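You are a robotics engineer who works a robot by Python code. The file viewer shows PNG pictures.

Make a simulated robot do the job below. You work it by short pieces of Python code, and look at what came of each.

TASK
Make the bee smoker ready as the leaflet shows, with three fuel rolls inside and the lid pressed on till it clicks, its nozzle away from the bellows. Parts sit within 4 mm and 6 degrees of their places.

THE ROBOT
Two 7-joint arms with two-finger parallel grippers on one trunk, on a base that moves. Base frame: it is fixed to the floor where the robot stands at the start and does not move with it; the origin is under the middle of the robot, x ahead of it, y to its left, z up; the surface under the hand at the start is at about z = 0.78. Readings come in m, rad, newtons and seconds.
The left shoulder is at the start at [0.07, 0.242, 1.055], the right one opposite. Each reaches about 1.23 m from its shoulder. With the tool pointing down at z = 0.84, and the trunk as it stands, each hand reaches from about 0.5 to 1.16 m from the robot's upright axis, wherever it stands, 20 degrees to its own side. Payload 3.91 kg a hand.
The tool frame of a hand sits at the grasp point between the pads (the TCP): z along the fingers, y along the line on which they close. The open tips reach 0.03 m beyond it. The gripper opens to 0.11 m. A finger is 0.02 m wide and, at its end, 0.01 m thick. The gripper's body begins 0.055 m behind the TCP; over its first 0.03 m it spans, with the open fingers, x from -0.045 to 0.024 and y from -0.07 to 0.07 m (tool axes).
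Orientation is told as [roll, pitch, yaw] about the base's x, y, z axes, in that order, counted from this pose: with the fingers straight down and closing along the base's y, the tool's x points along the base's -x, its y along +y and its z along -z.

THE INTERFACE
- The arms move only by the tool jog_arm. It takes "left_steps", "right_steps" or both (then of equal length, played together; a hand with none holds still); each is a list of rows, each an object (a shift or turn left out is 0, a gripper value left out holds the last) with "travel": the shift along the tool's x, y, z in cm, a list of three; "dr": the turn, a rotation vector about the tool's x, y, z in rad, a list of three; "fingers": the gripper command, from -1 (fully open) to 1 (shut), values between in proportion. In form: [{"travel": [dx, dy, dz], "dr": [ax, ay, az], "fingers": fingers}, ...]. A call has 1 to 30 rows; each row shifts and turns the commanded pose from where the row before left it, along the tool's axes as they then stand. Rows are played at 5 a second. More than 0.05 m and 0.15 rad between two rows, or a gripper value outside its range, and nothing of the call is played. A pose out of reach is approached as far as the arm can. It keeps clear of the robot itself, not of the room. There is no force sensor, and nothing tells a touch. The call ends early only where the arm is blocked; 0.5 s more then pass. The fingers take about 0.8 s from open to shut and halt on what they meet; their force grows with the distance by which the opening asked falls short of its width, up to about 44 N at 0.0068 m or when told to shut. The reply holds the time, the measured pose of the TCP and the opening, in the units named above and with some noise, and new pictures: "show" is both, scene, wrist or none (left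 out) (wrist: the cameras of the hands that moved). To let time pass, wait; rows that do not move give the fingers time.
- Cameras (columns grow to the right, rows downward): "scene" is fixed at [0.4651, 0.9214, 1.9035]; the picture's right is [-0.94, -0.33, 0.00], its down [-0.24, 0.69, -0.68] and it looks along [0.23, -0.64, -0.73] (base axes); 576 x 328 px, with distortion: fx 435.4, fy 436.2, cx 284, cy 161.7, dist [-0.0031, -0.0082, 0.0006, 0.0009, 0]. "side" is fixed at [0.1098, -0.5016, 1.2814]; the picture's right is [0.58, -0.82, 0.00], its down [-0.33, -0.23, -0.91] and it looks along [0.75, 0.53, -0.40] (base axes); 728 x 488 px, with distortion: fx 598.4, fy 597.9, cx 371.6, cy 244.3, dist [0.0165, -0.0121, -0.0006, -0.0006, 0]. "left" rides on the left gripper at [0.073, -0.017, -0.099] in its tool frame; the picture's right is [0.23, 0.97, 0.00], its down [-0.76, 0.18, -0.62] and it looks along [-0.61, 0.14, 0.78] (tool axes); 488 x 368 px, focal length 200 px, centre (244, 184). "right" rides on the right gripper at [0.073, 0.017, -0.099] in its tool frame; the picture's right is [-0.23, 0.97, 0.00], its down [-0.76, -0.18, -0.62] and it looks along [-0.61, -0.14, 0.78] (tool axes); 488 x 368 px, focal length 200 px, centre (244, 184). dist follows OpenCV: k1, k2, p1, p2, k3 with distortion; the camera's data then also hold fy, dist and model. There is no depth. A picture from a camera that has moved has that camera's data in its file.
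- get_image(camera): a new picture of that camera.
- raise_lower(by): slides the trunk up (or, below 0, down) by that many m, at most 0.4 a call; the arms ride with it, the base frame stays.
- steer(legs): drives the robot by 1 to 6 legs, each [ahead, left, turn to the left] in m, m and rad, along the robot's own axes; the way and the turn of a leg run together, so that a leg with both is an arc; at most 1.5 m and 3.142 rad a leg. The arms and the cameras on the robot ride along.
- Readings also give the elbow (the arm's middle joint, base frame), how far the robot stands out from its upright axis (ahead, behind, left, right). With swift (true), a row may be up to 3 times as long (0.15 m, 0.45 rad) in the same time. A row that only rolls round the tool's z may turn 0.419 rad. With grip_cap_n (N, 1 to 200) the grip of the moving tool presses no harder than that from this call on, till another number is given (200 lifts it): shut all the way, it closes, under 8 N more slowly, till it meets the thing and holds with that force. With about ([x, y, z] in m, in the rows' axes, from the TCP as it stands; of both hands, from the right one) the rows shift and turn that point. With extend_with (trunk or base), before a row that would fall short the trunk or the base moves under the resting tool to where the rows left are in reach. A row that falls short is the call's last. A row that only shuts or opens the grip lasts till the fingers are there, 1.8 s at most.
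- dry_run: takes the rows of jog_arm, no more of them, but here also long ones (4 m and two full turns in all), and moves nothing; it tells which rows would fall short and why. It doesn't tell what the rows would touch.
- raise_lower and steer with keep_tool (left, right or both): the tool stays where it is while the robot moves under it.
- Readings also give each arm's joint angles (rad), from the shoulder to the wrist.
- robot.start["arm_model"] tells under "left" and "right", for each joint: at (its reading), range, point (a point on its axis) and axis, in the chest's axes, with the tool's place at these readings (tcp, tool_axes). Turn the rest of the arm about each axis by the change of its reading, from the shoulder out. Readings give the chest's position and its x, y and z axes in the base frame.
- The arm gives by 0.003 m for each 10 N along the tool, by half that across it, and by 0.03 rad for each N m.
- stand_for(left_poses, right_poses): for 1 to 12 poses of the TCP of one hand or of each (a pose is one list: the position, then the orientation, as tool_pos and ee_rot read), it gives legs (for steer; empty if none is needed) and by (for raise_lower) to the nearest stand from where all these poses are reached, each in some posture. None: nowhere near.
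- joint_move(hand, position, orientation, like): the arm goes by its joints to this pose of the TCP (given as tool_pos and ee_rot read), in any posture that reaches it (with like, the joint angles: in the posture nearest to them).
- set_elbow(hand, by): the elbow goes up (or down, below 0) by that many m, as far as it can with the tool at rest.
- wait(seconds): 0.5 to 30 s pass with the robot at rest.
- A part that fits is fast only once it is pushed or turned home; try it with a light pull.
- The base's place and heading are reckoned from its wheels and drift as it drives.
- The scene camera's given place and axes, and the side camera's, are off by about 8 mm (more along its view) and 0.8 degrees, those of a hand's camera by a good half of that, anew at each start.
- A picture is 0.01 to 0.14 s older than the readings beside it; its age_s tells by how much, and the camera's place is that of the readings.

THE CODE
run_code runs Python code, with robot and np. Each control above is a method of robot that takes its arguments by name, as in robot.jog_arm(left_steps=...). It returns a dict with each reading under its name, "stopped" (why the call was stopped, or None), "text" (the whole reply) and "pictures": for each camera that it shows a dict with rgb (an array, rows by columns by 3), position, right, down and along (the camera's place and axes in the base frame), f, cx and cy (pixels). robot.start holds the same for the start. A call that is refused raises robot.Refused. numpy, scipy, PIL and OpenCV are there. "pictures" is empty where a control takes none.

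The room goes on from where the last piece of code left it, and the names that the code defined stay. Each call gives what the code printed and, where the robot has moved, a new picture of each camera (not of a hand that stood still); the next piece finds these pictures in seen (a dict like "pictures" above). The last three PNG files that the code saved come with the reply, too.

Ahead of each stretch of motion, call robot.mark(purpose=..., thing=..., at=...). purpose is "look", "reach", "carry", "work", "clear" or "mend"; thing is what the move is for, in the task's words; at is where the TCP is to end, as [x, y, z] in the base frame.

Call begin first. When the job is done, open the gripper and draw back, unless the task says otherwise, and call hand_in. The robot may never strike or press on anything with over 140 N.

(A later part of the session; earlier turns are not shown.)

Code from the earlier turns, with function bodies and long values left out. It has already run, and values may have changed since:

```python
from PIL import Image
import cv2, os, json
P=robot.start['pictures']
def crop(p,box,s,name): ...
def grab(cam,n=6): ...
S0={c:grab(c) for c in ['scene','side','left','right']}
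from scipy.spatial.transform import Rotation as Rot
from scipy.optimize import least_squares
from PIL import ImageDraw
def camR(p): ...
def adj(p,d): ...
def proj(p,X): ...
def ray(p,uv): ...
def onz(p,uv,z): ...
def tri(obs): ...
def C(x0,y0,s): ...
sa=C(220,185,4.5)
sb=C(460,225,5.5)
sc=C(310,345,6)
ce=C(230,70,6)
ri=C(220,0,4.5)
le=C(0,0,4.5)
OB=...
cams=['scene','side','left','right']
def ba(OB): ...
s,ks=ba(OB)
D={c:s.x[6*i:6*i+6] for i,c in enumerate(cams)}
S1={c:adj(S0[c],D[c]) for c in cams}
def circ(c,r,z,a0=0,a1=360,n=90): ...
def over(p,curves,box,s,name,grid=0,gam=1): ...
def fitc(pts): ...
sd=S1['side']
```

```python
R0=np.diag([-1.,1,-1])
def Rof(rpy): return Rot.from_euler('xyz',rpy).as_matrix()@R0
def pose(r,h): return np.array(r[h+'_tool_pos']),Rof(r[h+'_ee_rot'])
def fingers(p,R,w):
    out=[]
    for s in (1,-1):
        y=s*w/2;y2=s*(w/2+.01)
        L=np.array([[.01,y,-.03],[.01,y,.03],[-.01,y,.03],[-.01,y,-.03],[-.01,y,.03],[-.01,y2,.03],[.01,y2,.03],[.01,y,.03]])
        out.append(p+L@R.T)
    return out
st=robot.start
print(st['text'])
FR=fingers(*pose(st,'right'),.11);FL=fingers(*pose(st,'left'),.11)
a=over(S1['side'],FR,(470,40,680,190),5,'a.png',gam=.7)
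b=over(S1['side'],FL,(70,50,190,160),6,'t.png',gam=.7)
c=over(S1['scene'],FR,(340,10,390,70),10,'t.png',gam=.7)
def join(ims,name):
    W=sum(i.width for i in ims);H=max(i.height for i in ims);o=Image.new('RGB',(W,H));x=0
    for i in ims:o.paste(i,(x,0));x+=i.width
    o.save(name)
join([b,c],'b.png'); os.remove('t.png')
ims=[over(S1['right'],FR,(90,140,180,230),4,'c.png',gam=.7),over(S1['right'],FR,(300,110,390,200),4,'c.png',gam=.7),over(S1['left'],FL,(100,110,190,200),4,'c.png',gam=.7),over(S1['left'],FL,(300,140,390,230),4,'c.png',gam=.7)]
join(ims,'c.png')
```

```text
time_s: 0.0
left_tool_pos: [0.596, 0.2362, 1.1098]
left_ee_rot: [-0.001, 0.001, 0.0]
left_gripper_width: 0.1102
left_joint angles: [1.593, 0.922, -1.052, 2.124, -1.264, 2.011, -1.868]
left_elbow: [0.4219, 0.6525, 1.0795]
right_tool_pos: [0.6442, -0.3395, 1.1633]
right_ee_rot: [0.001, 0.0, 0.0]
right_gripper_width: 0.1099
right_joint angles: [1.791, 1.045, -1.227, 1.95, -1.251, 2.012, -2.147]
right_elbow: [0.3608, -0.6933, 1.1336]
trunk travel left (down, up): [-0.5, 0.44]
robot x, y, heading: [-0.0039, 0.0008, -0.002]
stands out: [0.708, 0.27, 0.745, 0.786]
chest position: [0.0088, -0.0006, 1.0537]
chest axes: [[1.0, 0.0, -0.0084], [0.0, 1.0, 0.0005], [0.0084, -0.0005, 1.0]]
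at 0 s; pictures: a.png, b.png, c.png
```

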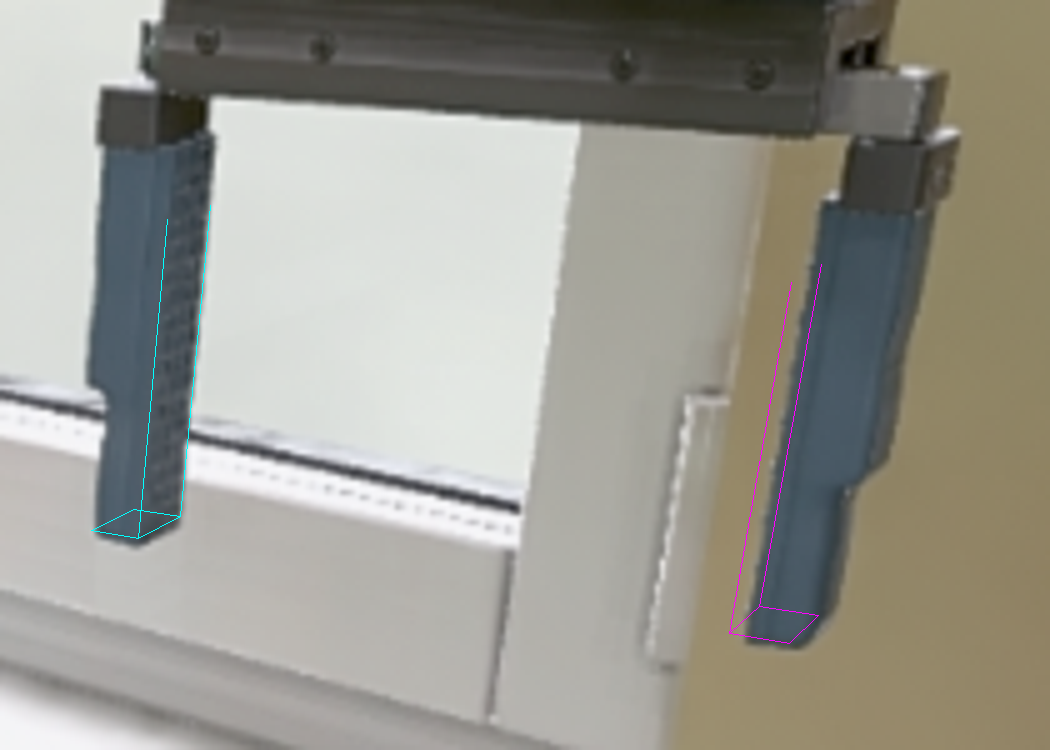

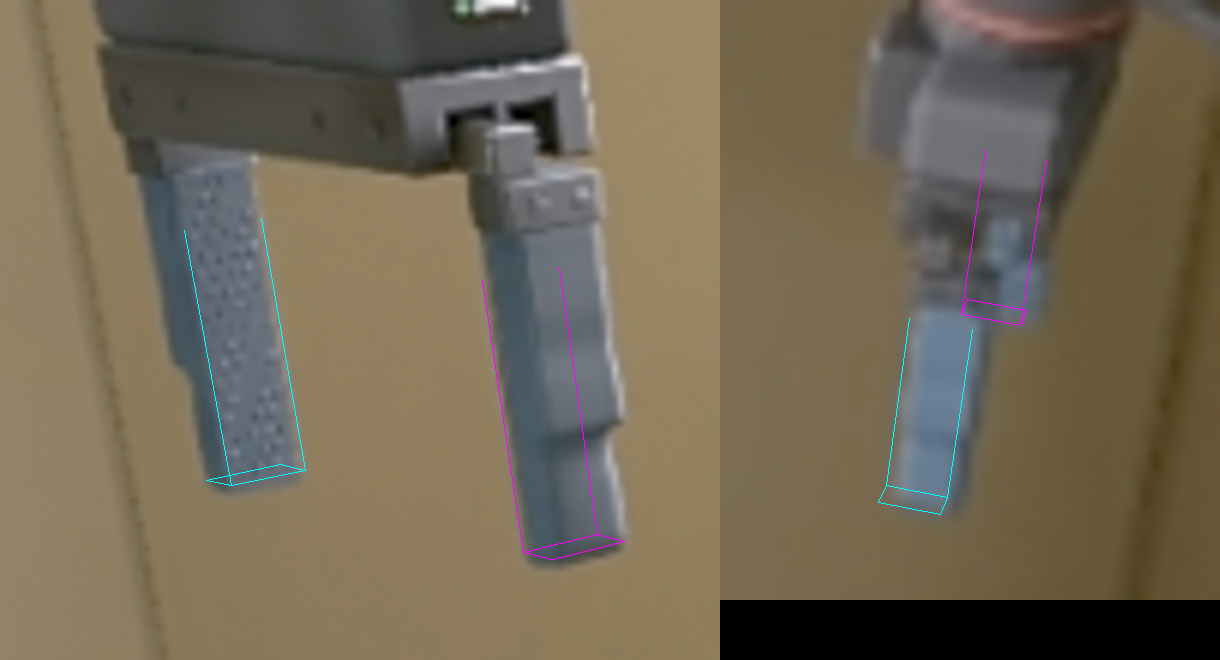

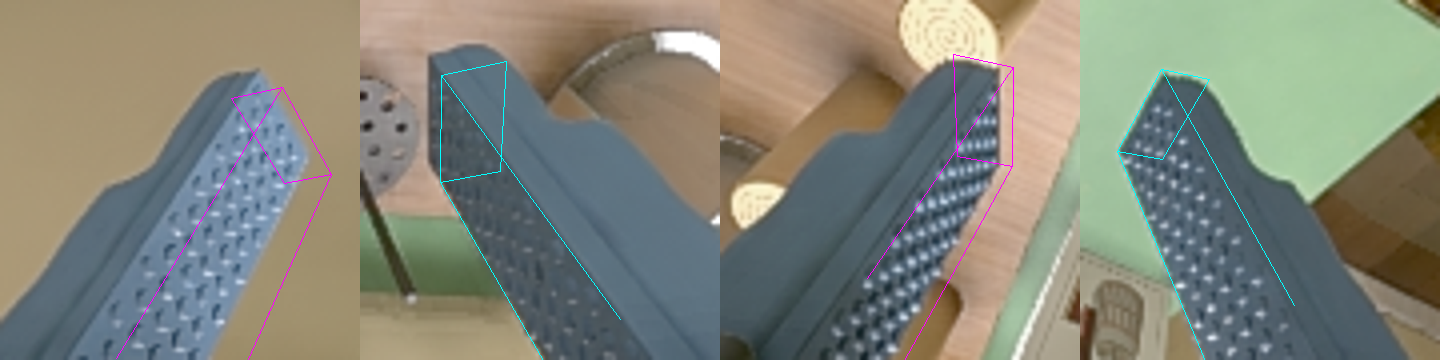

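```python
def tiles(specs,name,s=12,half=20,cols=4,gam=.8):
    ims=[]
    for p,(u,v) in specs:
        u=int(round(u));v=int(round(v))
        rgb=(255*(p['rgb']/255.)**gam).astype(np.uint8)
        im=Image.fromarray(rgb).crop((u-half,v-half,u+half,v+half)).resize((2*half*s,2*half*s),Image.BICUBIC)
        d=ImageDraw.Draw(im); d.text((3,3),f"{u-half},{v-half}",fill='yellow'); ims.append(im)
    w=2*half*s; rows=(len(ims)+cols-1)//cols; o=Image.new('RGB',(w*min(cols,len(ims)),w*rows))
    for i,im in enumerate(ims): o.paste(im,((i%cols)*w,(i//cols)*w))
    o.save(name)
tiles([(S0['right'],(160,168)),(S0['right'],(320,137)),(S0['left'],(168,138)),(S0['left'],(316,168))],'a.png',s=12,half=20,cols=2)
crop(S0['side'],(232,270,345,402),9,'b.png')
crop(S0['left'],(0,0,140,105),9,'c.png')
```

```text
at 0 s; pictures: a.png, b.png, c.png
```

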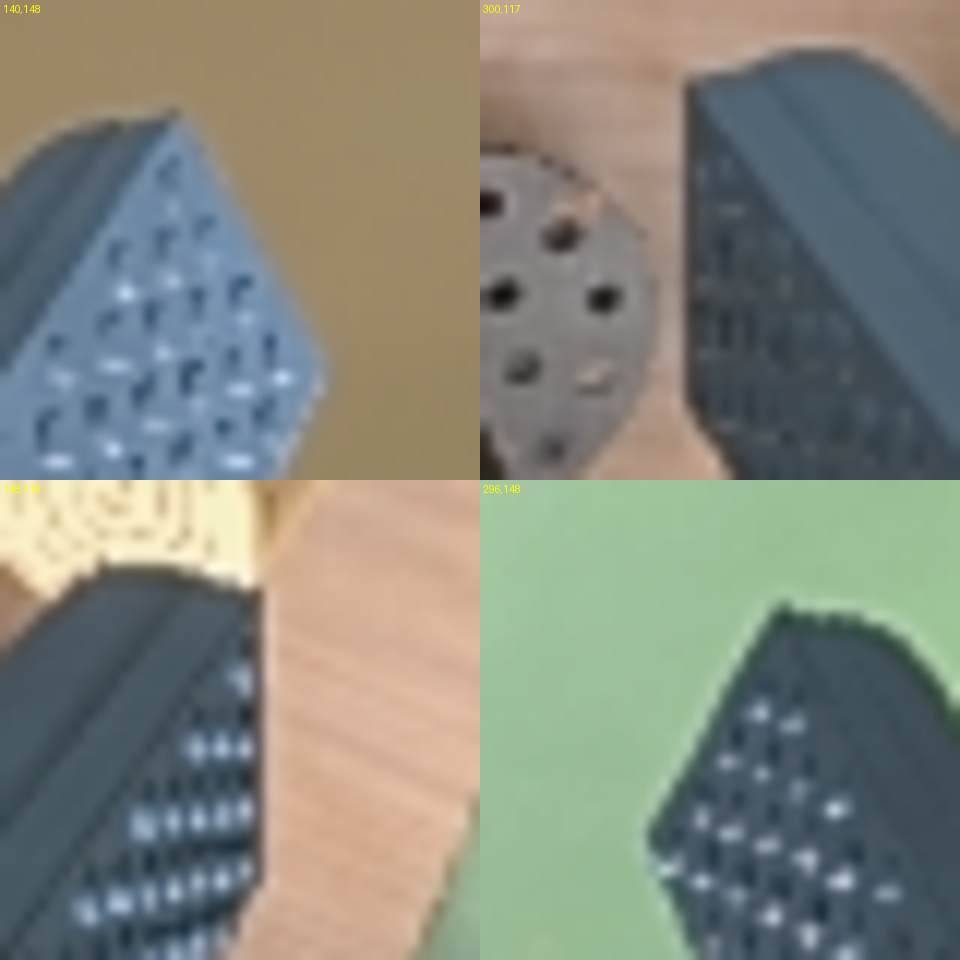

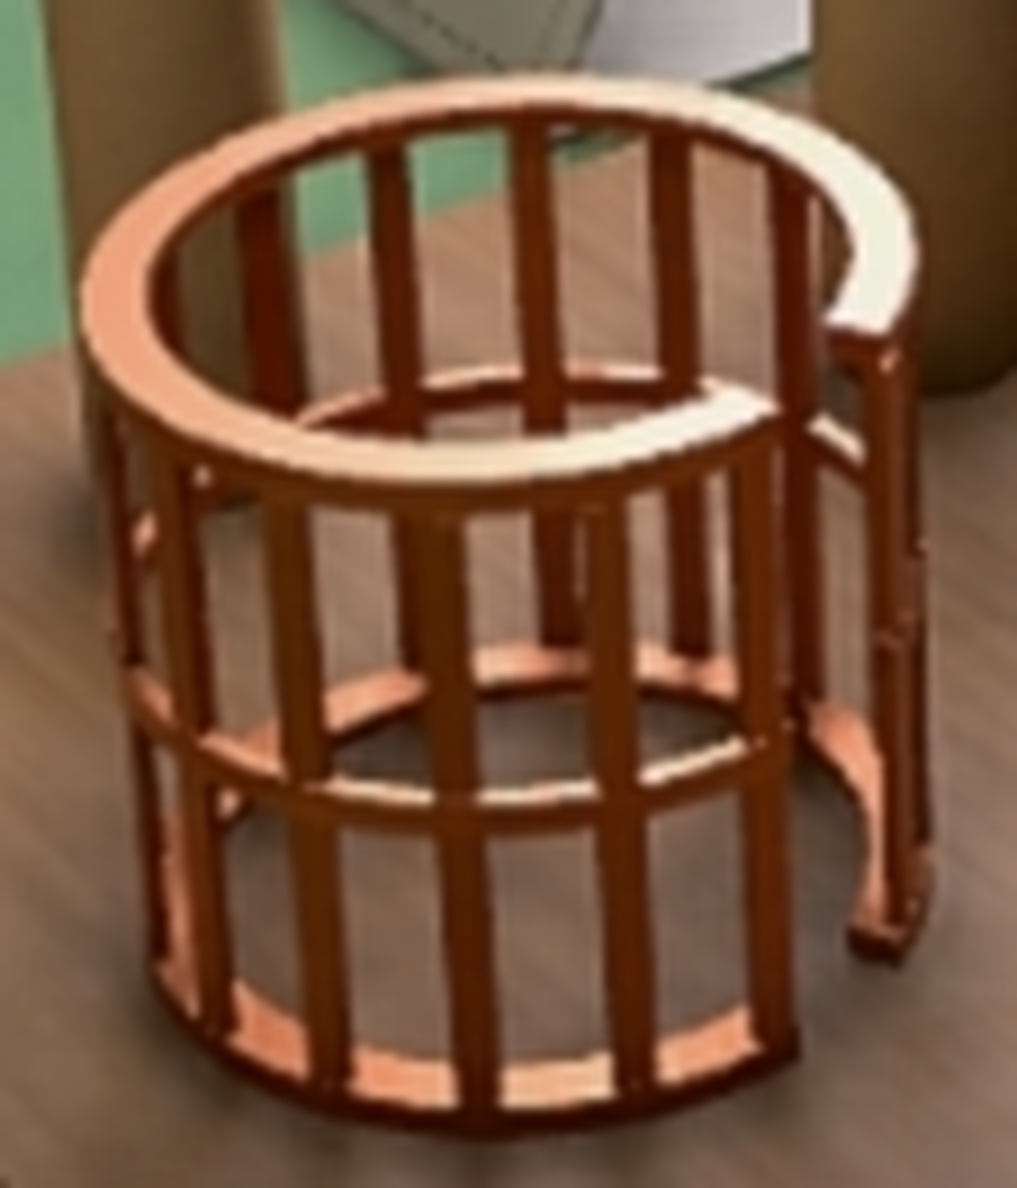

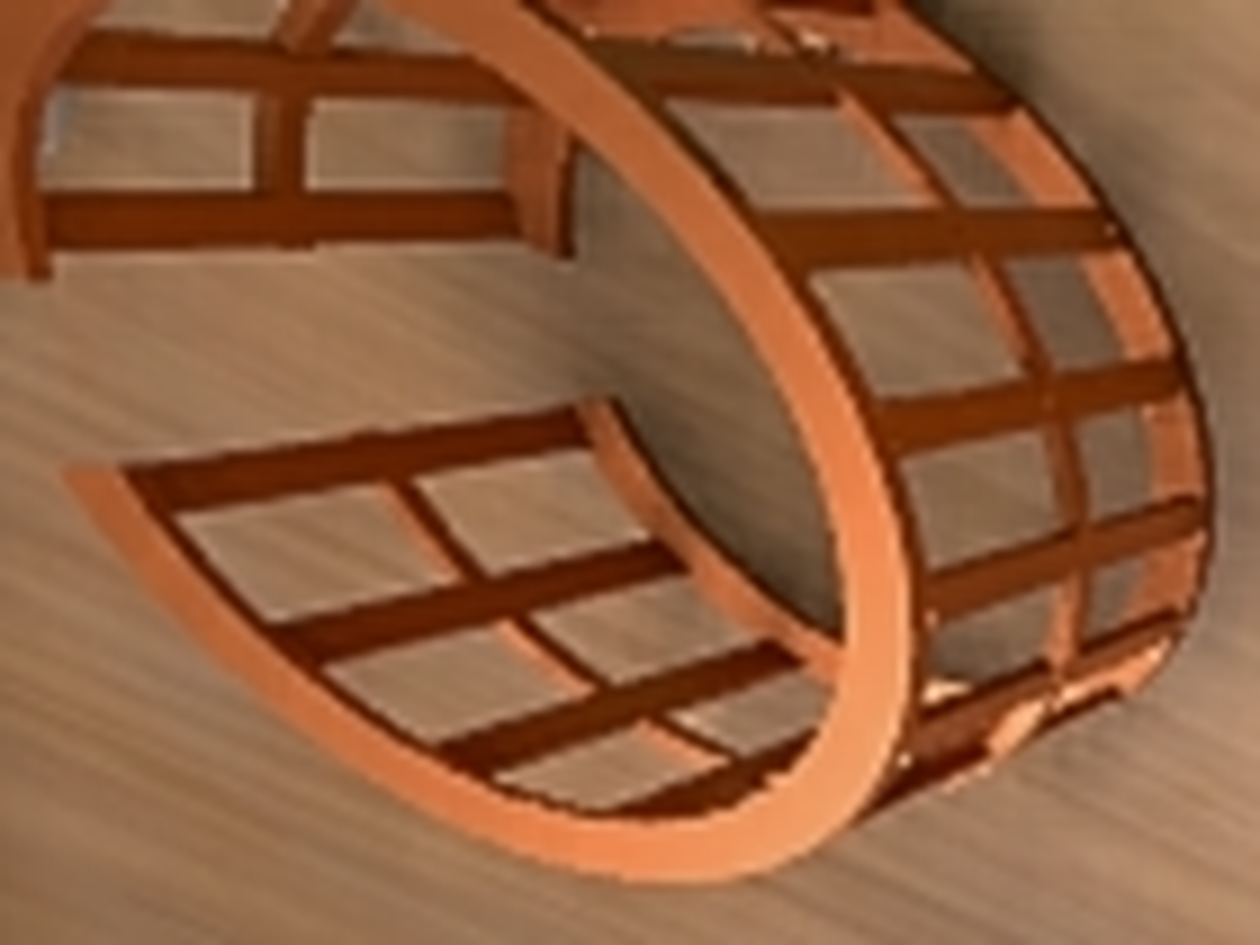

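```python
FRM={c:dict(cam=c,p=S0[c]) for c in cams}
# hand camera nominal mounts (tool frame)
def tool_of(p,h):
    return None
r0=robot.get_image(camera='right')
print(r0.keys())
MNT={}
for h in ['left','right']:
    tp,tR=pose(st,h); p=P[h]
    MNT[h]=(tR.T@(p['position']-tp),tR.T@camR(p)); print(h,MNT[h])
```

```text
dict_keys(['stopped', 'text', 'taken', 'pictures'])
left (array([ 0.0742, -0.0172, -0.099 ]), array([[ 0.2279, -0.7614, -0.6069],
       [ 0.9737,  0.1772,  0.1433],
       [-0.0016, -0.6236,  0.7818]]))
right (array([ 0.0742,  0.0177, -0.097 ]), array([[-0.2271, -0.7623, -0.6061],
       [ 0.9739, -0.1769, -0.1424],
       [ 0.0013, -0.6226,  0.7826]]))
at 0 s; pictures: none, as the robot has not moved
```

```python
print(r0['text'],r0['taken'])
for h in ['left','right']:
    ps=[robot.get_image(camera=h)['pictures'][h] for i in range(12)]
    X=np.array([p['position'] for p in ps]);A=np.array([p['along'] for p in ps]);print(h,X.mean(0),X.std(0),A.mean(0),A.std(0), S0[h]['position'])
    print(np.abs(ps[0]['rgb'].astype(int)-ps[1]['rgb']).mean())
```

```text
taken 
left [0.5219 0.2191 1.2089] [0. 0. 0.] [ 0.6061  0.1425 -0.7825] [0. 0. 0.] [0.5219 0.2191 1.2089]
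0.9354471073889284
right [ 0.57   -0.3219  1.2603] [0. 0. 0.] [ 0.606  -0.1416 -0.7827] [0. 0. 0.] [ 0.57   -0.3219  1.2603]
2.5415757157282015
at 0 s; pictures: none, as the robot has not moved
```

```python
def mountR(sg,yaw=np.radians(13.14),tilt=np.radians(38.52)):
    right=np.array([sg*np.sin(yaw),np.cos(yaw),0]); h=np.array([-np.cos(yaw),sg*np.sin(yaw),0])
    along=h*np.sin(tilt)+np.array([0,0,np.cos(tilt)]); return np.array([right,np.cross(along,right),along]).T
MNT={'left':(np.array([.0733,-.0171,-.0987]),mountR(1)),'right':(np.array([.0733,.0171,-.0987]),mountR(-1))}
def tool_from(p,h):
    R=camR(p)@MNT[h][1].T; return p['position']-R@MNT[h][0],R
for h in MNT: print(MNT[h][1],tool_from(S0[h],h))
# frames: name -> (camera, picture). Known tool points: (frame, handframe, hand, sign y, sign x, outer, width, uv, sigma)
FRM={c:(c,S0[c]) for c in cams}
def T(u0,v0,X,Y,s=12): return (u0+X/s,v0+Y/s)
f1=C(470,40,5);f2=C(70,50,6);f3=C(340,10,10)
TIP=[('right','right',-1,1,0,.11,T(140,148,178,108),.3),('right','right',-1,-1,0,.11,T(140,148,329,372),.3),
('right','right',1,1,0,.11,T(300,117,206,80),.3),('right','right',1,-1,0,.11,T(300,117,206,402),.3),
('left','left',-1,1,0,.11,T(148,118,264,110),.3),('left','left',-1,-1,0,.11,T(148,118,264,402),.3),
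('left','left',1,1,0,.11,T(296,148,302,120),.3),('left','left',1,-1,0,.11,T(296,148,165,358),.3),
('side','right',1,1,0,.11,f1(136,546),.7),('side','right',1,-1,0,.11,f1(181,525),.7),('side','right',-1,1,0,.11,f1(746,642),.7),('side','right',-1,1,1,.11,f1(801,649),1),
('side','left',1,1,0,.11,f2(228,491),.7),('side','left',1,-1,0,.11,f2(304,479),.7),('side','left',-1,1,1,.11,f2(551,568),1),('side','left',-1,-1,1,.11,f2(626,552),1),
('scene','right',1,-1,1,.11,f3(173,505),1),('scene','right',1,1,1,.11,f3(235,517),1)]
OB['cage_end_far']={'side':C(232,270,9)(888,334),'right':ri(899,71),'left':C(0,0,9)(62,468)}
def ba(verbose=True):
    ks=list(OB); X0=[tri([(FRM[c][1],uv) for c,uv in OB[k].items()]) for k in ks]
    hf=[f for f in FRM if FRM[f][0] in MNT]; nh=len(hf)
    def unpack(v):
        D={c:v[6*i:6*i+6] for i,c in enumerate(cams)}; g=v[24:27]
        E={f:v[27+6*i:33+6*i] for i,f in enumerate(hf)}
        base={f:(adj(p,E[f]) if f in E else p) for f,(c,p) in FRM.items()}
        cs={f:adj(base[f],D[c]) for f,(c,p) in FRM.items()}
        return D,g,E,base,cs,v[27+6*nh:].reshape(-1,3)
    def res(v,pr=False):
        D,g,E,base,cs,XX=unpack(v); r=[]
        for i,c in enumerate(cams): r+=list(D[c]/((1 if i<2 else .55)*np.array([.005,.005,.009,.008,.008,.008])))
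        r+=list(g/[.0005,.0004,.001])
        for f in hf: r+=list(E[f]/np.array([.0005]*3+[.001]*3))
        for f,hfm,sy,sx,o,w,uv,sg in TIP:
            tp,tR=tool_from(base[hfm],FRM[hfm][0]); X=tp+tR@np.array([sx*(.01+g[0]),sy*(w/2+g[1]+o*.0095),.03+g[2]])
            e=proj(cs[f],X)[0]-uv; r+=list(e/sg)
            if pr: print(f,hfm,np.round(e,1),end=';')
        for j,k in enumerate(ks):
            for c,uv in OB[k].items(): r+=list((proj(cs[c],XX[j])[0]-uv)/.35)
            if pr: print('\n',k,XX[j],[(c,np.round(proj(cs[c],XX[j])[0]-uv,1).tolist()) for c,uv in OB[k].items()],end='')
        return np.array(r)
    s=least_squares(res,np.r_[np.zeros(27+6*nh),np.ravel(X0)],loss='soft_l1',f_scale=1.5,x_scale=.001)
    D,g,E,base,cs,XX=unpack(s.x)
    if verbose: res(s.x,True); print('\n',D,g,E)
    return D,cs,dict(zip(ks,XX))
D,S1,PT=ba()
```

```text
[[ 0.2273 -0.7619 -0.6065]
 [ 0.9738  0.1779  0.1416]
 [ 0.     -0.6228  0.7824]] (array([0.5952, 0.2363, 1.1102]), array([[-1.    , -0.0006, -0.0004],
       [-0.0006,  1.    ,  0.0007],
       [ 0.0004,  0.0007, -1.    ]]))
[[-0.2273 -0.7619 -0.6065]
 [ 0.9738 -0.1779 -0.1416]
 [ 0.     -0.6228  0.7824]] (array([ 0.6432, -0.339 ,  1.1616]), array([[-1.    , -0.0003, -0.0006],
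       [-0.0003,  1.    , -0.0002],
       [ 0.0006, -0.0002, -1.    ]]))
right right [0.  0.3];right right [-0.  0.];right right [ 0.  -0.2];right right [-0. -0.];left left [-0.  -0.3];left left [ 0.2 -0.1];left left [-0.4  0. ];left left [0.2 0.3];side right [0.7 0.2];side right [-0.   0.1];side right [-0.6  0. ];side right [-0.1  0.5];side left [0.2 0. ];side left [-0.3 -0.6];side left [ 0.4 -0.5];side left [-0.  -0.9];scene right [-0.2 -0.1];scene right [-0.4 -0.2];
 A [0.6633 0.1107 0.9064] [('side', [-0.2, 0.1]), ('left', [-0.3, 0.4]), ('scene', [0.1, 0.3])]
 B [0.7633 0.027  0.9072] [('side', [0.3, -0.1]), ('scene', [0.9, -0.2]), ('right', [-0.1, -0.4]), ('left', [0.3, 0.5])]
 C [0.9069 0.0521 0.9047] [('side', [0.2, 0.2]), ('scene', [-0.1, -0.2]), ('right', [0.3, -0.0])]
 can [ 0.8661 -0.0612  0.9371] [('side', [-0.1, 0.1]), ('scene', [-0.1, -0.3])]
 rodtop [ 0.8346 -0.242   0.9558] [('side', [0.1, -0.3]), ('scene', [-0.1, 0.7]), ('right', [-0.2, -0.2])]
 rodbase [ 0.8314 -0.2426  0.8087] [('side', [-0.2, -0.0]), ('scene', [-0.1, -0.1]), ('right', [-0.3, 0.1])]
 bFR [ 0.8498 -0.4034  0.7842] [('side', [0.1, -0.0]), ('right', [0.1, -0.1])]
 bNL [0.5632 0.1951 0.7883] [('side', [0.0, -0.0]), ('left', [0.0, -0.0])]
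 bel_in_far [ 0.8304 -0.332   0.9349] [('side', [-0.2, -0.0]), ('scene', [-0.1, 0.0]), ('right', [-0.4, 0.1])]
 bel_out_far [ 0.8154 -0.3811  0.9355] [('side', [0.2, -0.1]), ('scene', [-0.1, -0.1]), ('right', [0.3, -0.3])]
 bel_out_near [ 0.7193 -0.3533  0.9359] [('side', [0.4, -0.1]), ('scene', [0.0, 0.1]), ('right', [0.5, -0.3])]
 bel_in_near [ 0.7335 -0.305   0.9354] [('side', [-0.3, 0.0]), ('right', [-0.4, 0.2])]
 cage_end_far [ 0.6186 -0.0806  0.8976] [('side', [-0.1, 0.2]), ('right', [0.2, 0.8]), ('left', [-0.1, -0.3])]
 lidtop [ 0.5604 -0.1972  0.8773] [('side', [0.0, -0.0]), ('scene', [0.0, 0.0])]
 {'scene': array([ 0.0023, -0.0032, -0.0011,  0.0102, -0.0071, -0.0065]), 'side': array([ 0.0007,  0.001 , -0.0072, -0.0044,  0.0012,  0.0046]), 'left': array([-0.0006, -0.0003, -0.003 , -0.0065, -0.0076,  0.0036]), 'right': array([ 0.0056,  0.0004,  0.0082,  0.0059,  0.0055, -0.0062])} [-0.0002  0.0007  0.    ] {'left': array([-0.0001,  0.0001,  0.0001, -0.0002, -0.0002, -0.0002]), 'right': array([ 0.0001, -0.0001, -0.0001,  0.0004,  0.0001,  0.0001])}
at 0 s; pictures: none, as the robot has not moved
```

```python
tiles([(S0['side'],(76,246)),(S0['left'],(397,152)),(S0['side'],(700,386)),(S0['right'],(212,181)),(S0['scene'],(301,96)),(S0['side'],(168,333)),(S0['left'],(226,49)),(S0['side'],(624,378)),(S0['right'],(235,160)),(S0['scene'],(98,275)),(S0['side'],(297,277)),(S0['left'],(193,156))],'a.png',s=12,half=12,cols=4)
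print('sill',tri([(S1['side'],sb(722,140)),(S1['scene'],ce(325,110))]),tri([(S1['side'],sb(722,140)),(S1['right'],ri(247,905))]))
print('leaflet top right',tri([(S1['side'],C(185,85,5)(862,216)),(S1['scene'],C(100,130,5)(640,38))]))
print('leaflet bottom right',tri([(S1['side'],(297,277)),(S1['left'],(193,156))]))
```

```text
sill [ 0.9149 -0.3172  0.9263] [ 0.8797 -0.3214  0.9403]
leaflet top right [0.9342 0.1063 1.0424]
leaflet bottom right [0.7988 0.1492 0.7931]
at 0 s; pictures: a.png
```

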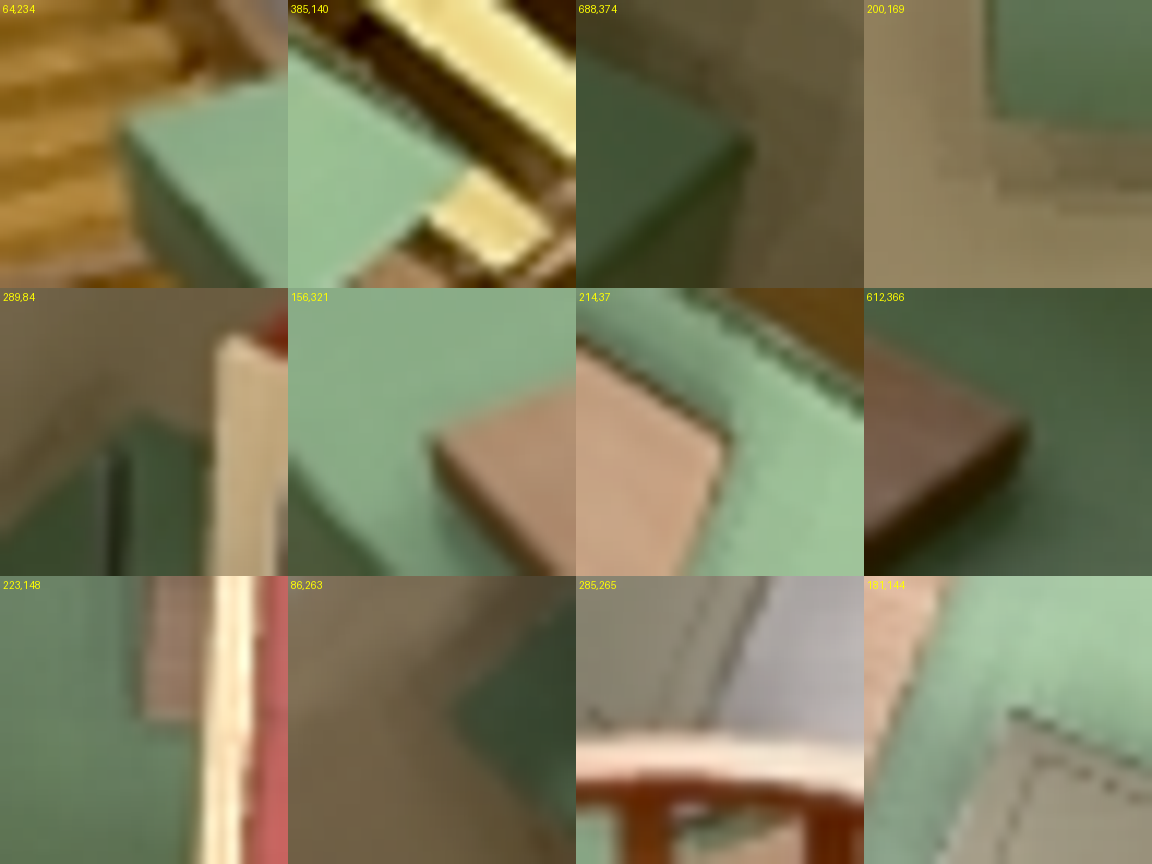

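```python
OB['tNL']={'side':T(64,234,119,126),'left':T(385,140,474-288,164)}
OB['tFR']={'side':T(688,374,754-576,140),'right':T(200,169,995-864,120),'scene':T(289,84,138,410-288)}
OB['bNL']={'side':T(156,321,428-288,438-288),'left':T(214,37,730-576,443-288)}
OB['bFR']={'side':T(612,366,1030-864,420-288),'right':T(223,148,141,720-576)}
SAMEZ=[['A','B','C'],['bNL','bFR'],['tNL','tFR'],['bel_in_far','bel_out_far','bel_out_near','bel_in_near']]
EXTRA=[]   # extra residual functions f(cs,PT)
def ba(verbose=True):
    ks=list(OB); X0=[tri([(FRM[c][1],uv) for c,uv in OB[k].items()]) for k in ks]
    hf=[f for f in FRM if FRM[f][0] in MNT]; nh=len(hf)
    def unpack(v):
        D={c:v[6*i:6*i+6] for i,c in enumerate(cams)}; g=v[24:27]
        E={f:v[27+6*i:33+6*i] for i,f in enumerate(hf)}
        base={f:(adj(p,E[f]) if f in E else p) for f,(c,p) in FRM.items()}
        cs={f:adj(base[f],D[c]) for f,(c,p) in FRM.items()}
        return D,g,E,base,cs,v[27+6*nh:].reshape(-1,3)
    def res(v,pr=False):
        D,g,E,base,cs,XX=unpack(v); r=[]; PT=dict(zip(ks,XX))
        for i,c in enumerate(cams): r+=list(D[c]/((1 if i<2 else .55)*np.array([.005,.005,.009,.008,.008,.008])))
        r+=list(g/[.0005,.0004,.001])
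        for f in hf: r+=list(E[f]/np.array([.0005]*3+[.001]*3))
        for f,hfm,sy,sx,o,w,uv,sg in TIP:
            tp,tR=tool_from(base[hfm],FRM[hfm][0]); X=tp+tR@np.array([sx*(.01+g[0]),sy*(w/2+g[1]+o*.0095),.03+g[2]])
            e=proj(cs[f],X)[0]-uv; r+=list(e/sg)
            if pr: print(f,hfm,np.round(e,1),end=';')
        for j,k in enumerate(ks):
            for c,uv in OB[k].items(): r+=list((proj(cs[c],XX[j])[0]-uv)/.35)
            if pr: print('\n',k,XX[j],[(c,np.round(proj(cs[c],XX[j])[0]-uv,1).tolist()) for c,uv in OB[k].items()],end='')
        for gp in SAMEZ:
            z=np.array([PT[k][2] for k in gp]); r+=list((z-z.mean())/.0003)
        for fn in EXTRA: r+=list(fn(cs,PT))
        return np.array(r)
    s=least_squares(res,np.r_[np.zeros(27+6*nh),np.ravel(X0)],loss='soft_l1',f_scale=1.5,x_scale=.001)
    D,g,E,base,cs,XX=unpack(s.x)
    if verbose: res(s.x,True); print('\n',D,g,E)
    return D,cs,dict(zip(ks,XX))
D,S1,PT=ba()
zb=PT['bNL'][2]
can=PT['can'][:2].copy(); zt=PT['can'][2]
print('rod',PT['rodtop'])
def vline(c,z0,z1): return np.array([[c[0],c[1],z0],[c[0],c[1],z1]])
M=[circ(can,.048,zt),circ(can,.06,zb+.006),circ(PT['rodtop'],.042,.809)]+[circ(PT[k],.0185,z) for k in 'ABC' for z in (PT['A'][2],zb)]
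over(S1['side'],M,(220,185,560,365),3.6,'a.png')
over(S1['right'],M,(260,60,488,200),5,'b.png')
over(S1['scene'],M,(230,90,340,230),7,'c.png')
```

```text
right right [0.  0.3];right right [-0.  0.];right right [ 0.  -0.2];right right [-0. -0.];left left [ 0.  -0.4];left left [ 0.2 -0.1];left left [-0.4  0.1];left left [0.1 0.3];side right [0.7 0.2];side right [-0.1  0.1];side right [-0.5  0.1];side right [0.  0.5];side left [ 0.2 -0.1];side left [-0.3 -0.7];side left [ 0.5 -0.7];side left [ 0.1 -1. ];scene right [-0.3 -0.1];scene right [-0.4 -0.1];
 A [0.6638 0.1108 0.9067] [('side', [-0.3, 0.1]), ('left', [-0.4, 0.5]), ('scene', [0.1, 0.4])]
 B [0.7644 0.0274 0.907 ] [('side', [0.2, 0.2]), ('scene', [0.6, 0.0]), ('right', [-0.2, -0.4]), ('left', [0.4, 0.6])]
 C [0.9067 0.0512 0.9066] [('side', [0.2, 0.0]), ('scene', [0.1, -0.5]), ('right', [0.5, -0.0])]
 can [ 0.8663 -0.0615  0.9382] [('side', [-0.1, 0.1]), ('scene', [-0.1, -0.4])]
 rodtop [ 0.8347 -0.2422  0.9568] [('side', [0.1, -0.3]), ('scene', [-0.1, 0.7]), ('right', [-0.2, -0.3])]
 rodbase [ 0.8319 -0.2429  0.8098] [('side', [-0.2, -0.0]), ('scene', [-0.2, -0.2]), ('right', [-0.4, 0.0])]
 bFR [ 0.8494 -0.4042  0.7869] [('side', [0.1, -0.0]), ('right', [0.1, -0.1])]
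 bNL [0.5643 0.196  0.7869] [('side', [0.1, -0.0]), ('left', [0.1, -0.1])]
 bel_in_far [ 0.8303 -0.3323  0.9361] [('side', [-0.2, -0.1]), ('scene', [-0.1, -0.1]), ('right', [-0.5, 0.1])]
 bel_out_far [ 0.8158 -0.3813  0.9362] [('side', [0.2, 0.0]), ('scene', [-0.2, -0.1]), ('right', [0.3, -0.3])]
 bel_out_near [ 0.7198 -0.3535  0.9363] [('side', [0.4, -0.0]), ('scene', [-0.1, 0.1]), ('right', [0.5, -0.3])]
 bel_in_near [ 0.7337 -0.3052  0.9362] [('side', [-0.3, -0.1]), ('right', [-0.4, 0.2])]
 cage_end_far [ 0.6193 -0.0804  0.8974] [('side', [-0.2, 0.3]), ('right', [0.2, 0.8]), ('left', [-0.1, -0.2])]
 lidtop [ 0.5608 -0.1974  0.8773] [('side', [0.0, -0.0]), ('scene', [0.0, 0.1])]
 tNL [0.6819 0.652  0.7766] [('side', [0.0, 0.1]), ('left', [0.0, 0.0])]
 tFR [ 0.9043 -0.4921  0.7766] [('side', [0.0, -0.0]), ('right', [0.0, 0.1]), ('scene', [0.2, 0.0])]
 {'scene': array([ 0.0023, -0.0019,  0.0002,  0.0116, -0.0073, -0.0047]), 'side': array([-0.0001,  0.0029, -0.0074, -0.0015,  0.0026,  0.0026]), 'left': array([-0.001 , -0.0005, -0.0034, -0.0081, -0.0055,  0.0033]), 'right': array([ 0.0057,  0.0002,  0.0078,  0.0032,  0.0052, -0.0058])} [-0.0002  0.0008 -0.0001] {'left': array([-0.0001,  0.0001,  0.0001, -0.0002, -0.0002, -0.0003]), 'right': array([ 0.0001, -0.0001, -0.0001,  0.0003,  0.0001,  0.0001])}
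rod [ 0.8347 -0.2422  0.9568]
at 0 s; pictures: a.png, b.png, c.png
```

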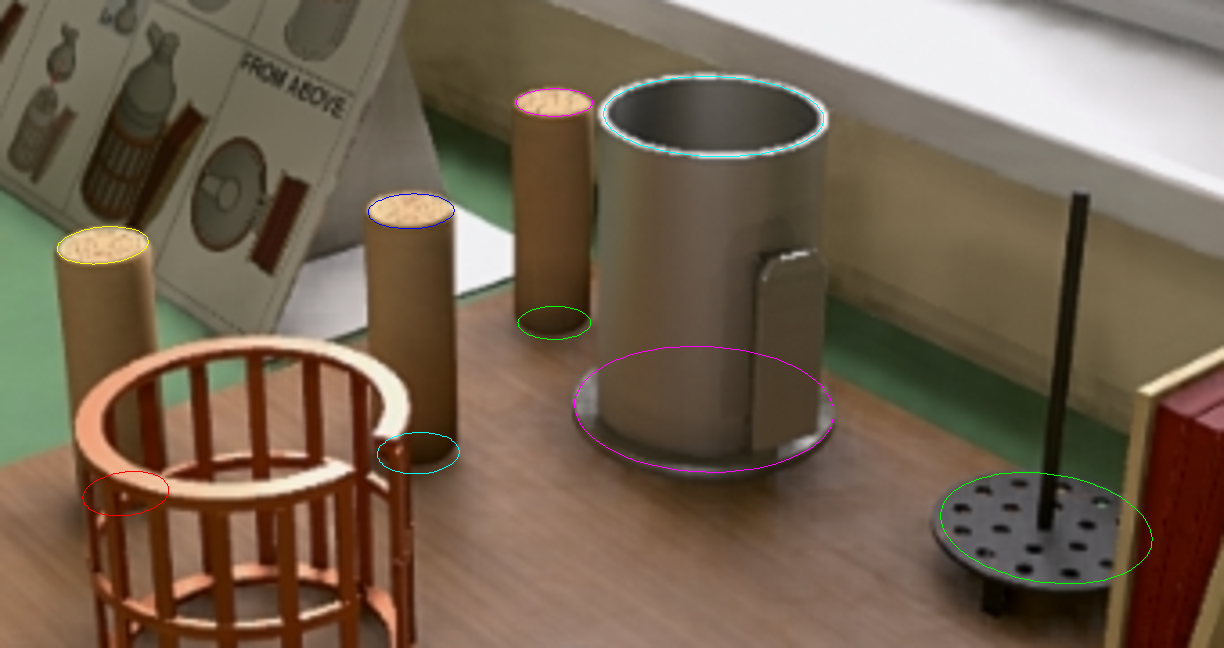

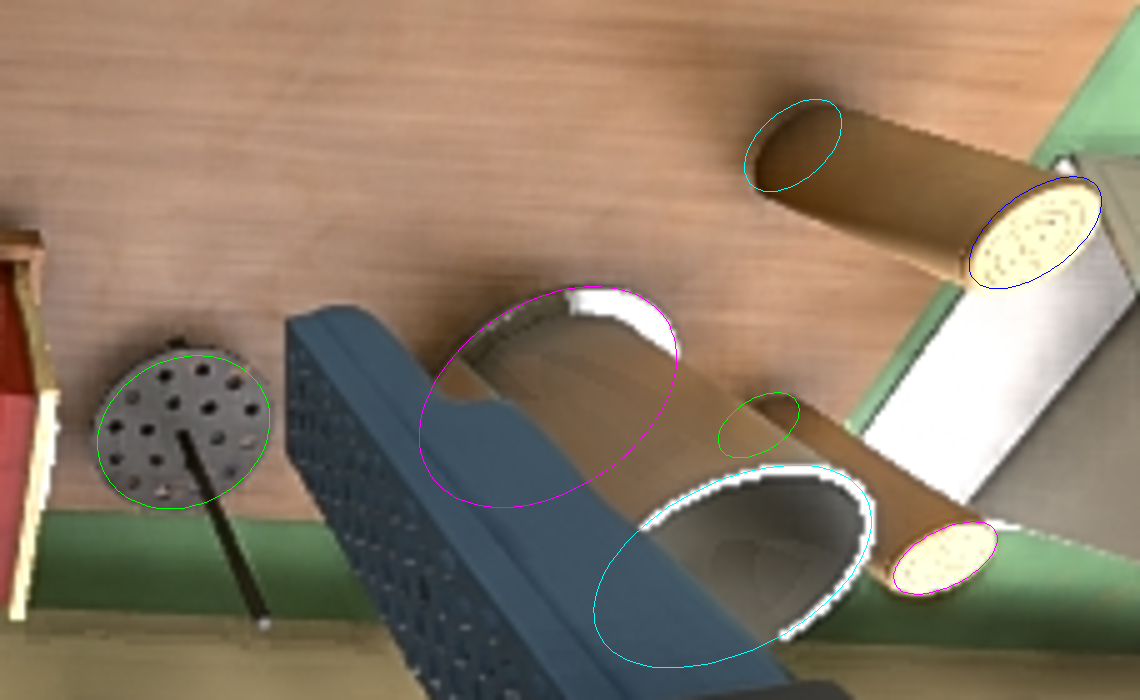

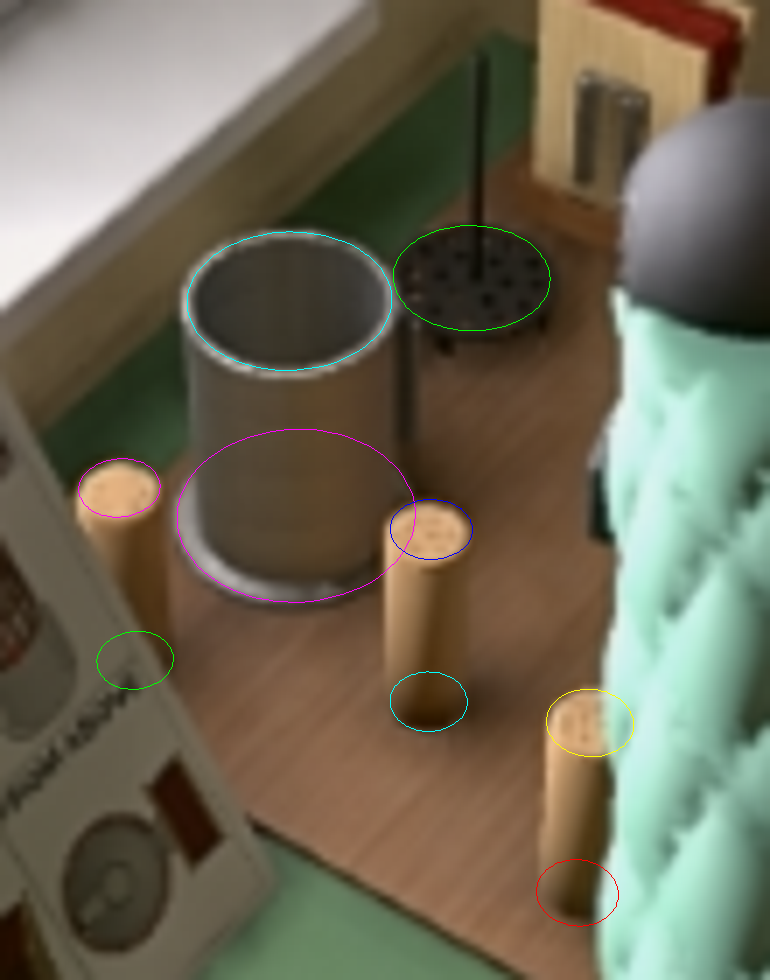

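```python
S0b={c:grab(c,24) for c in ['scene','side']}
la=C(100,130,5);lb=C(185,85,5)
TL=tri([(S1['scene'],la(66,530)),(S1['side'],lb(287,47))]);TR=tri([(S1['side'],lb(862,216)),(S1['scene'],la(640,38))])
BL=tri([(S1['scene'],la(372,945)),(S1['side'],lb(42,668))]);BR=BL+TR-TL
print(TL,TR,BL,BR)
def rect(p,rgb,W=1400,H=880,u=(0,1),v=(0,1),gain=1.8):
    uu,vv=np.meshgrid(np.linspace(*u,W),np.linspace(*v,H)); X=TL+uu[...,None]*(TR-TL)+vv[...,None]*(BL-TL)
    q=proj(p,X.reshape(-1,3)).reshape(H,W,2).astype(np.float32)-.5
    return Image.fromarray(np.clip(cv2.remap(rgb,q[...,0],q[...,1],cv2.INTER_LANCZOS4).astype(float)*gain,0,255).astype(np.uint8))
rect(S1['side'],S0b['side']['rgb']).save('a.png');rect(S1['scene'],S0b['scene']['rgb']).save('b.png');rect(S1['left'],S0['left']['rgb'],H=440,v=(.5,1),gain=1.5).save('c.png')
```

```text
[1.0465 0.5064 1.0442] [0.9342 0.1061 1.0436] [0.9092 0.5508 0.7842] [0.7969 0.1505 0.7835]
at 0 s; pictures: a.png, b.png, c.png
```

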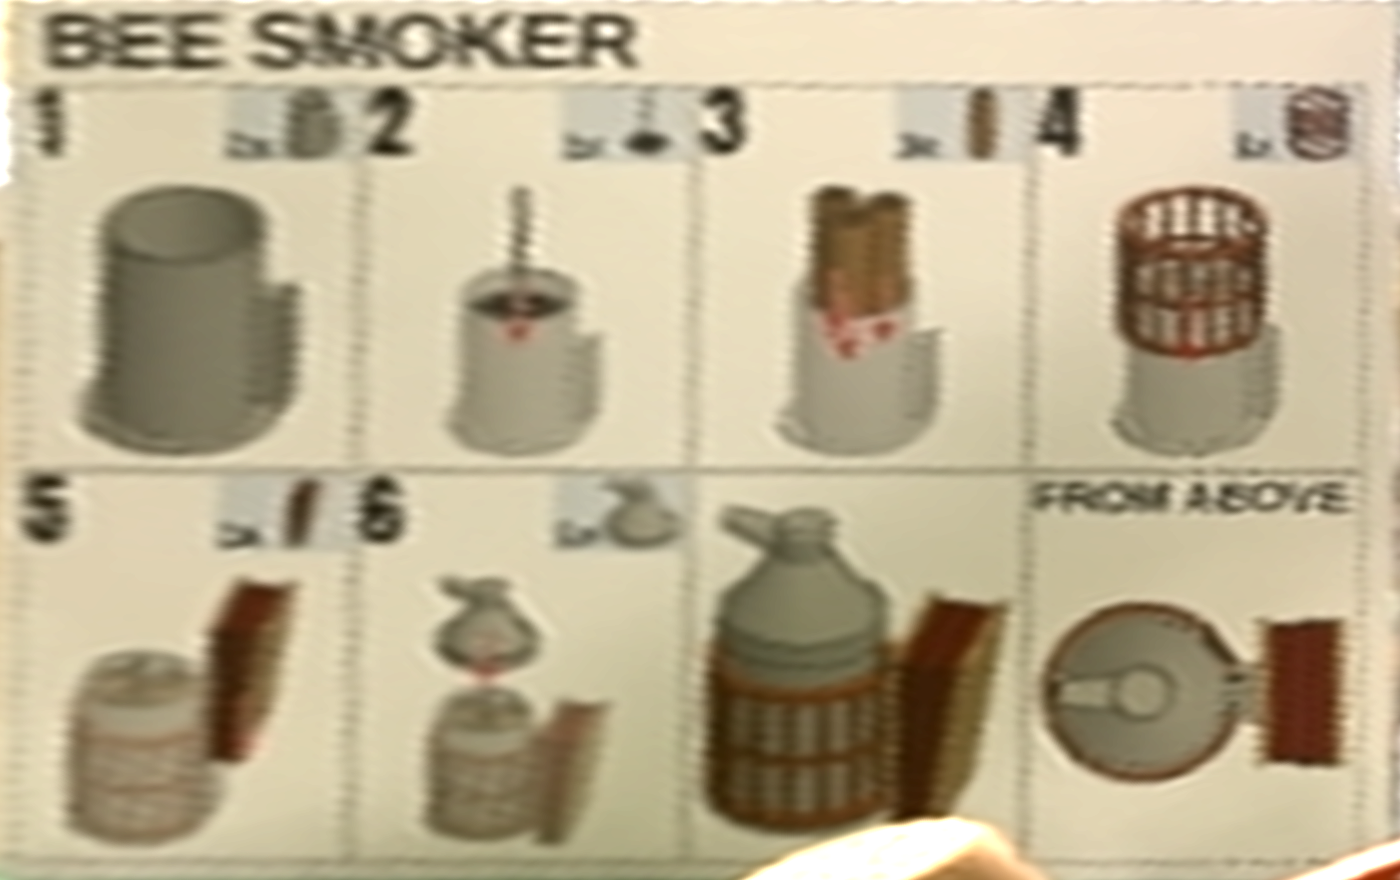

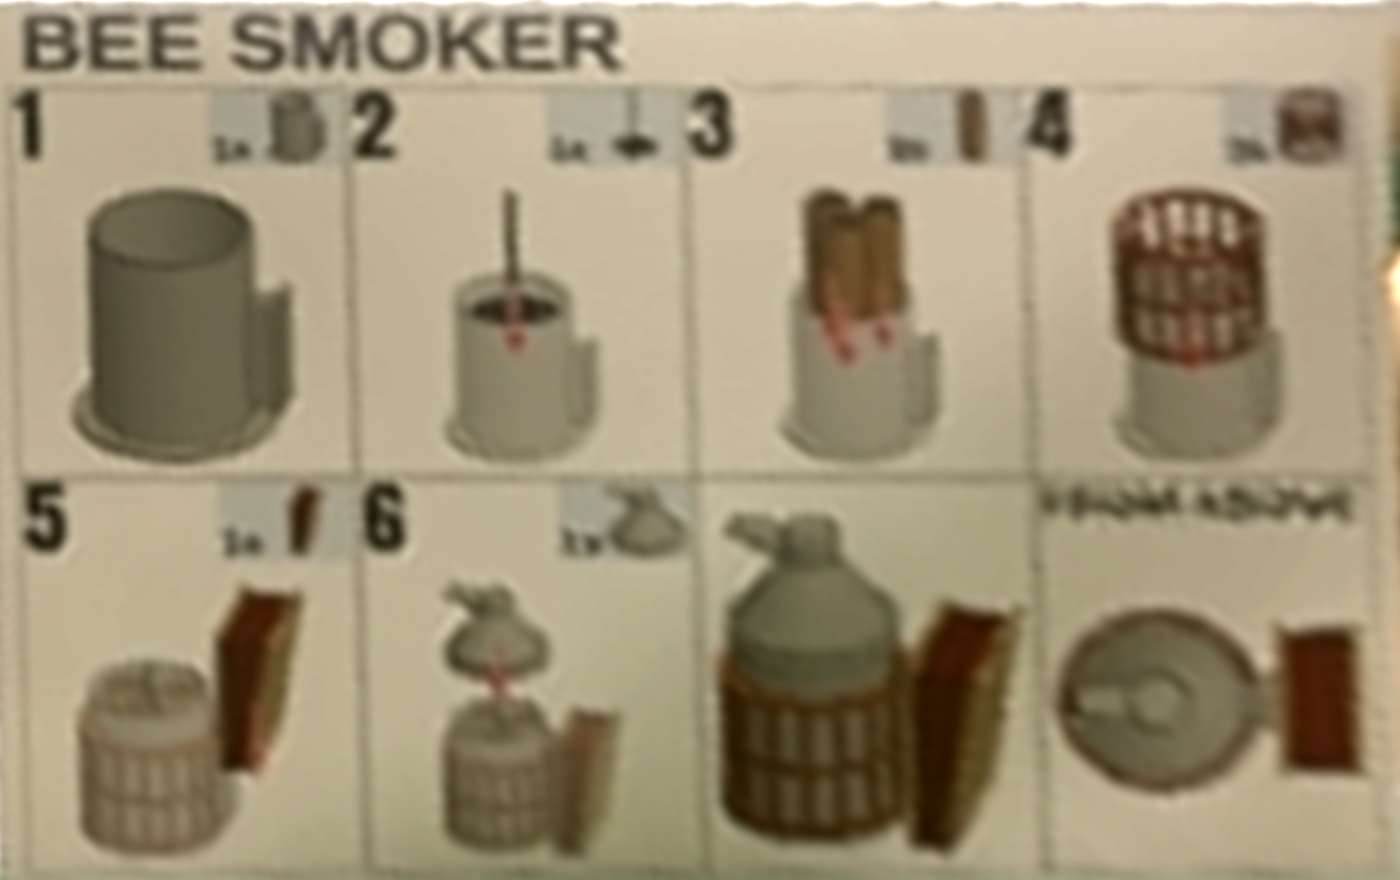

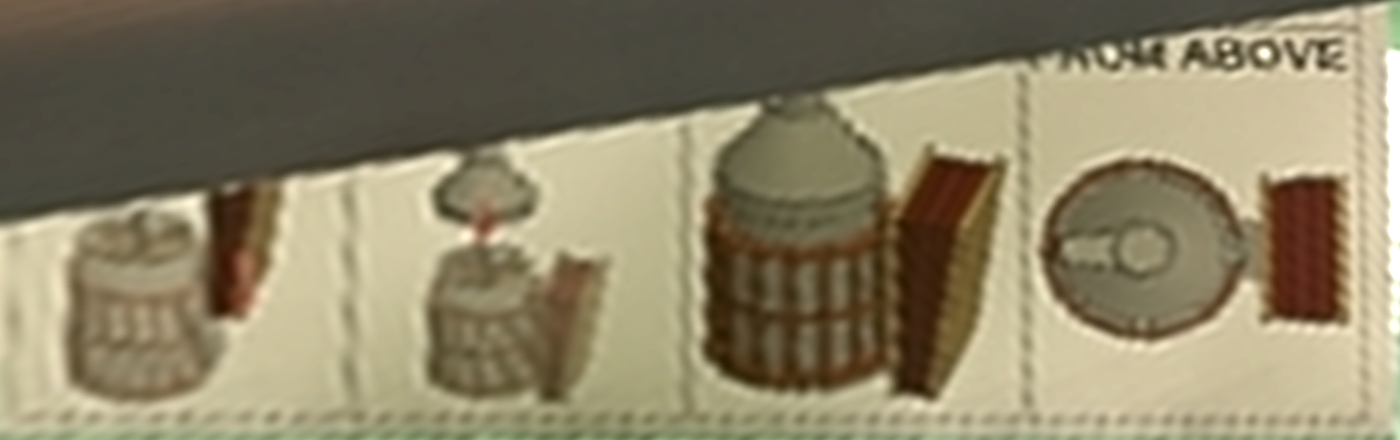

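```python
from scipy.spatial.transform import Slerp
def RY(yaw,pitch=0,roll=0): return Rof(np.radians([roll,pitch,yaw]))
def fcmd(w): return float(np.clip(1-2*w/.11,-1,1))
CMD={h:tool_from(S0[h],h) for h in MNT}; CMD={h:(CMD[h][0],RY(0)) for h in CMD}; WID={'left':.11,'right':.11}
def plan(h,wps,v=.04,w=.12,blend=.03,n=None,start=None,w0=None):
    """wps: (pos,R,width or None). Rounded corners, eased speed."""
    p0,Ra=start or CMD[h]; ps=[p0]+[np.array(a[0],float) for a in wps]; Rs=[Ra]; ws=[WID[h] if w0 is None else w0]
    for a in wps: Rs.append(Rs[-1] if a[1] is None else a[1]); ws.append(ws[-1] if len(a)<3 or a[2] is None else a[2])
    vs=[a[3] if len(a)>3 else v for a in wps]
    L=[max(np.linalg.norm(ps[i+1]-ps[i])/vs[i],Rot.from_matrix(Rs[i].T@Rs[i+1]).magnitude()/w,1e-3) for i in range(len(wps))]
    s=np.r_[0,np.cumsum(L)]; sl=Slerp(s,Rot.from_matrix(Rs)); ps=np.array(ps)
    lin=lambda t:np.array([np.interp(t,s,ps[:,k]) for k in range(3)])
    def at(t):
        for i in range(1,len(s)-1):
            b0=min(L[i-1]*.5,L[i-1]*blend/max(np.linalg.norm(ps[i]-ps[i-1]),1e-6)); b1=min(L[i]*.5,L[i]*blend/max(np.linalg.norm(ps[i+1]-ps[i]),1e-6))
            if s[i]-b0<t<s[i]+b1:
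                u=(t-s[i]+b0)/(b0+b1); return (1-u)**2*lin(s[i]-b0)+2*u*(1-u)*ps[i]+u*u*lin(s[i]+b1)
        return lin(t)
    N=n or int(np.ceil(s[-1]+1.5)); k=np.arange(N)+.5; sp=np.minimum(1,np.minimum(k,N-k)/1.6); tt=np.minimum(np.cumsum(sp)/sp.sum()*s[-1],s[-1])
    rows=[];p,R=p0,Ra;tr=[]
    for t in tt:
        q=at(t);Q=sl([t]).as_matrix()[0]; wd=np.interp(t,s,ws)
        rows.append(dict(travel=(100*R.T@(q-p)).tolist(),dr=Rot.from_matrix(R.T@Q).as_rotvec().tolist(),fingers=fcmd(wd))); p,R=q,Q; tr.append((q,Q,wd))
    return dict(rows=rows,end=(p,R),w=ws[-1],tr=tr)
def dry(**pl):
    r=robot.dry_run(**{h+'_steps':pl[h]['rows'] for h in pl}); print({h:(len(pl[h]['rows']),round(max(np.linalg.norm(x['travel']) for x in pl[h]['rows']),1),round(max(np.linalg.norm(x['dr']) for x in pl[h]['rows']),3)) for h in pl},r['text']); return r
LAST={}
def report(r,hs):
    LAST.update(r)
    print('t',r['time_s'],'stopped',r['stopped'],'chest',r['chest position'])
    for h in hs:
        tp,tR=pose(r,h); print(h,'pos',tp,'err mm',np.round(1000*(tp-CMD[h][0]),1),'rot err deg',np.round(np.degrees(Rot.from_matrix(tR@CMD[h][1].T).as_rotvec()),2),'w',r[h+'_gripper_width'],'q',r[h+'_joint angles'],'elbow',r[h+'_elbow'])
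def go(cap=None,**pl):
    kw={h+'_steps':pl[h]['rows'] for h in pl}
    if cap: kw['grip_cap_n']=cap
    r=robot.jog_arm(**kw)
    for h in pl: CMD[h]=pl[h]['end']; WID[h]=pl[h]['w']
    report(r,pl); return r
def grip(h,w,cap=None,n=1):
    return go(cap=cap,**{h:dict(rows=[dict(fingers=fcmd(w)) for i in range(n)],end=CMD[h],w=w)})
def snap(name,c,n=4):
    p=grab(c,n); FRM[name]=(c,p); S1[name]=adj(p,D[c])
    if c in MNT:
        tp,tR=tool_from(p,c); print(name,'tool from cam',tp,'err mm',np.round(1000*(tp-CMD[c][0]),1),np.round(np.degrees(Rot.from_matrix(tR@CMD[c][1].T).as_rotvec()),2))
    return S1[name]
pl=plan('right',[([.80,-.26,1.06],RY(0),.06),([.834,-.2425,1.005],RY(0),.05)])
dry(right=pl)
```

```text
{'right': (9, np.float64(3.6), np.float64(0.0))} every row is in reach
at 0 s; pictures: scene, side
```

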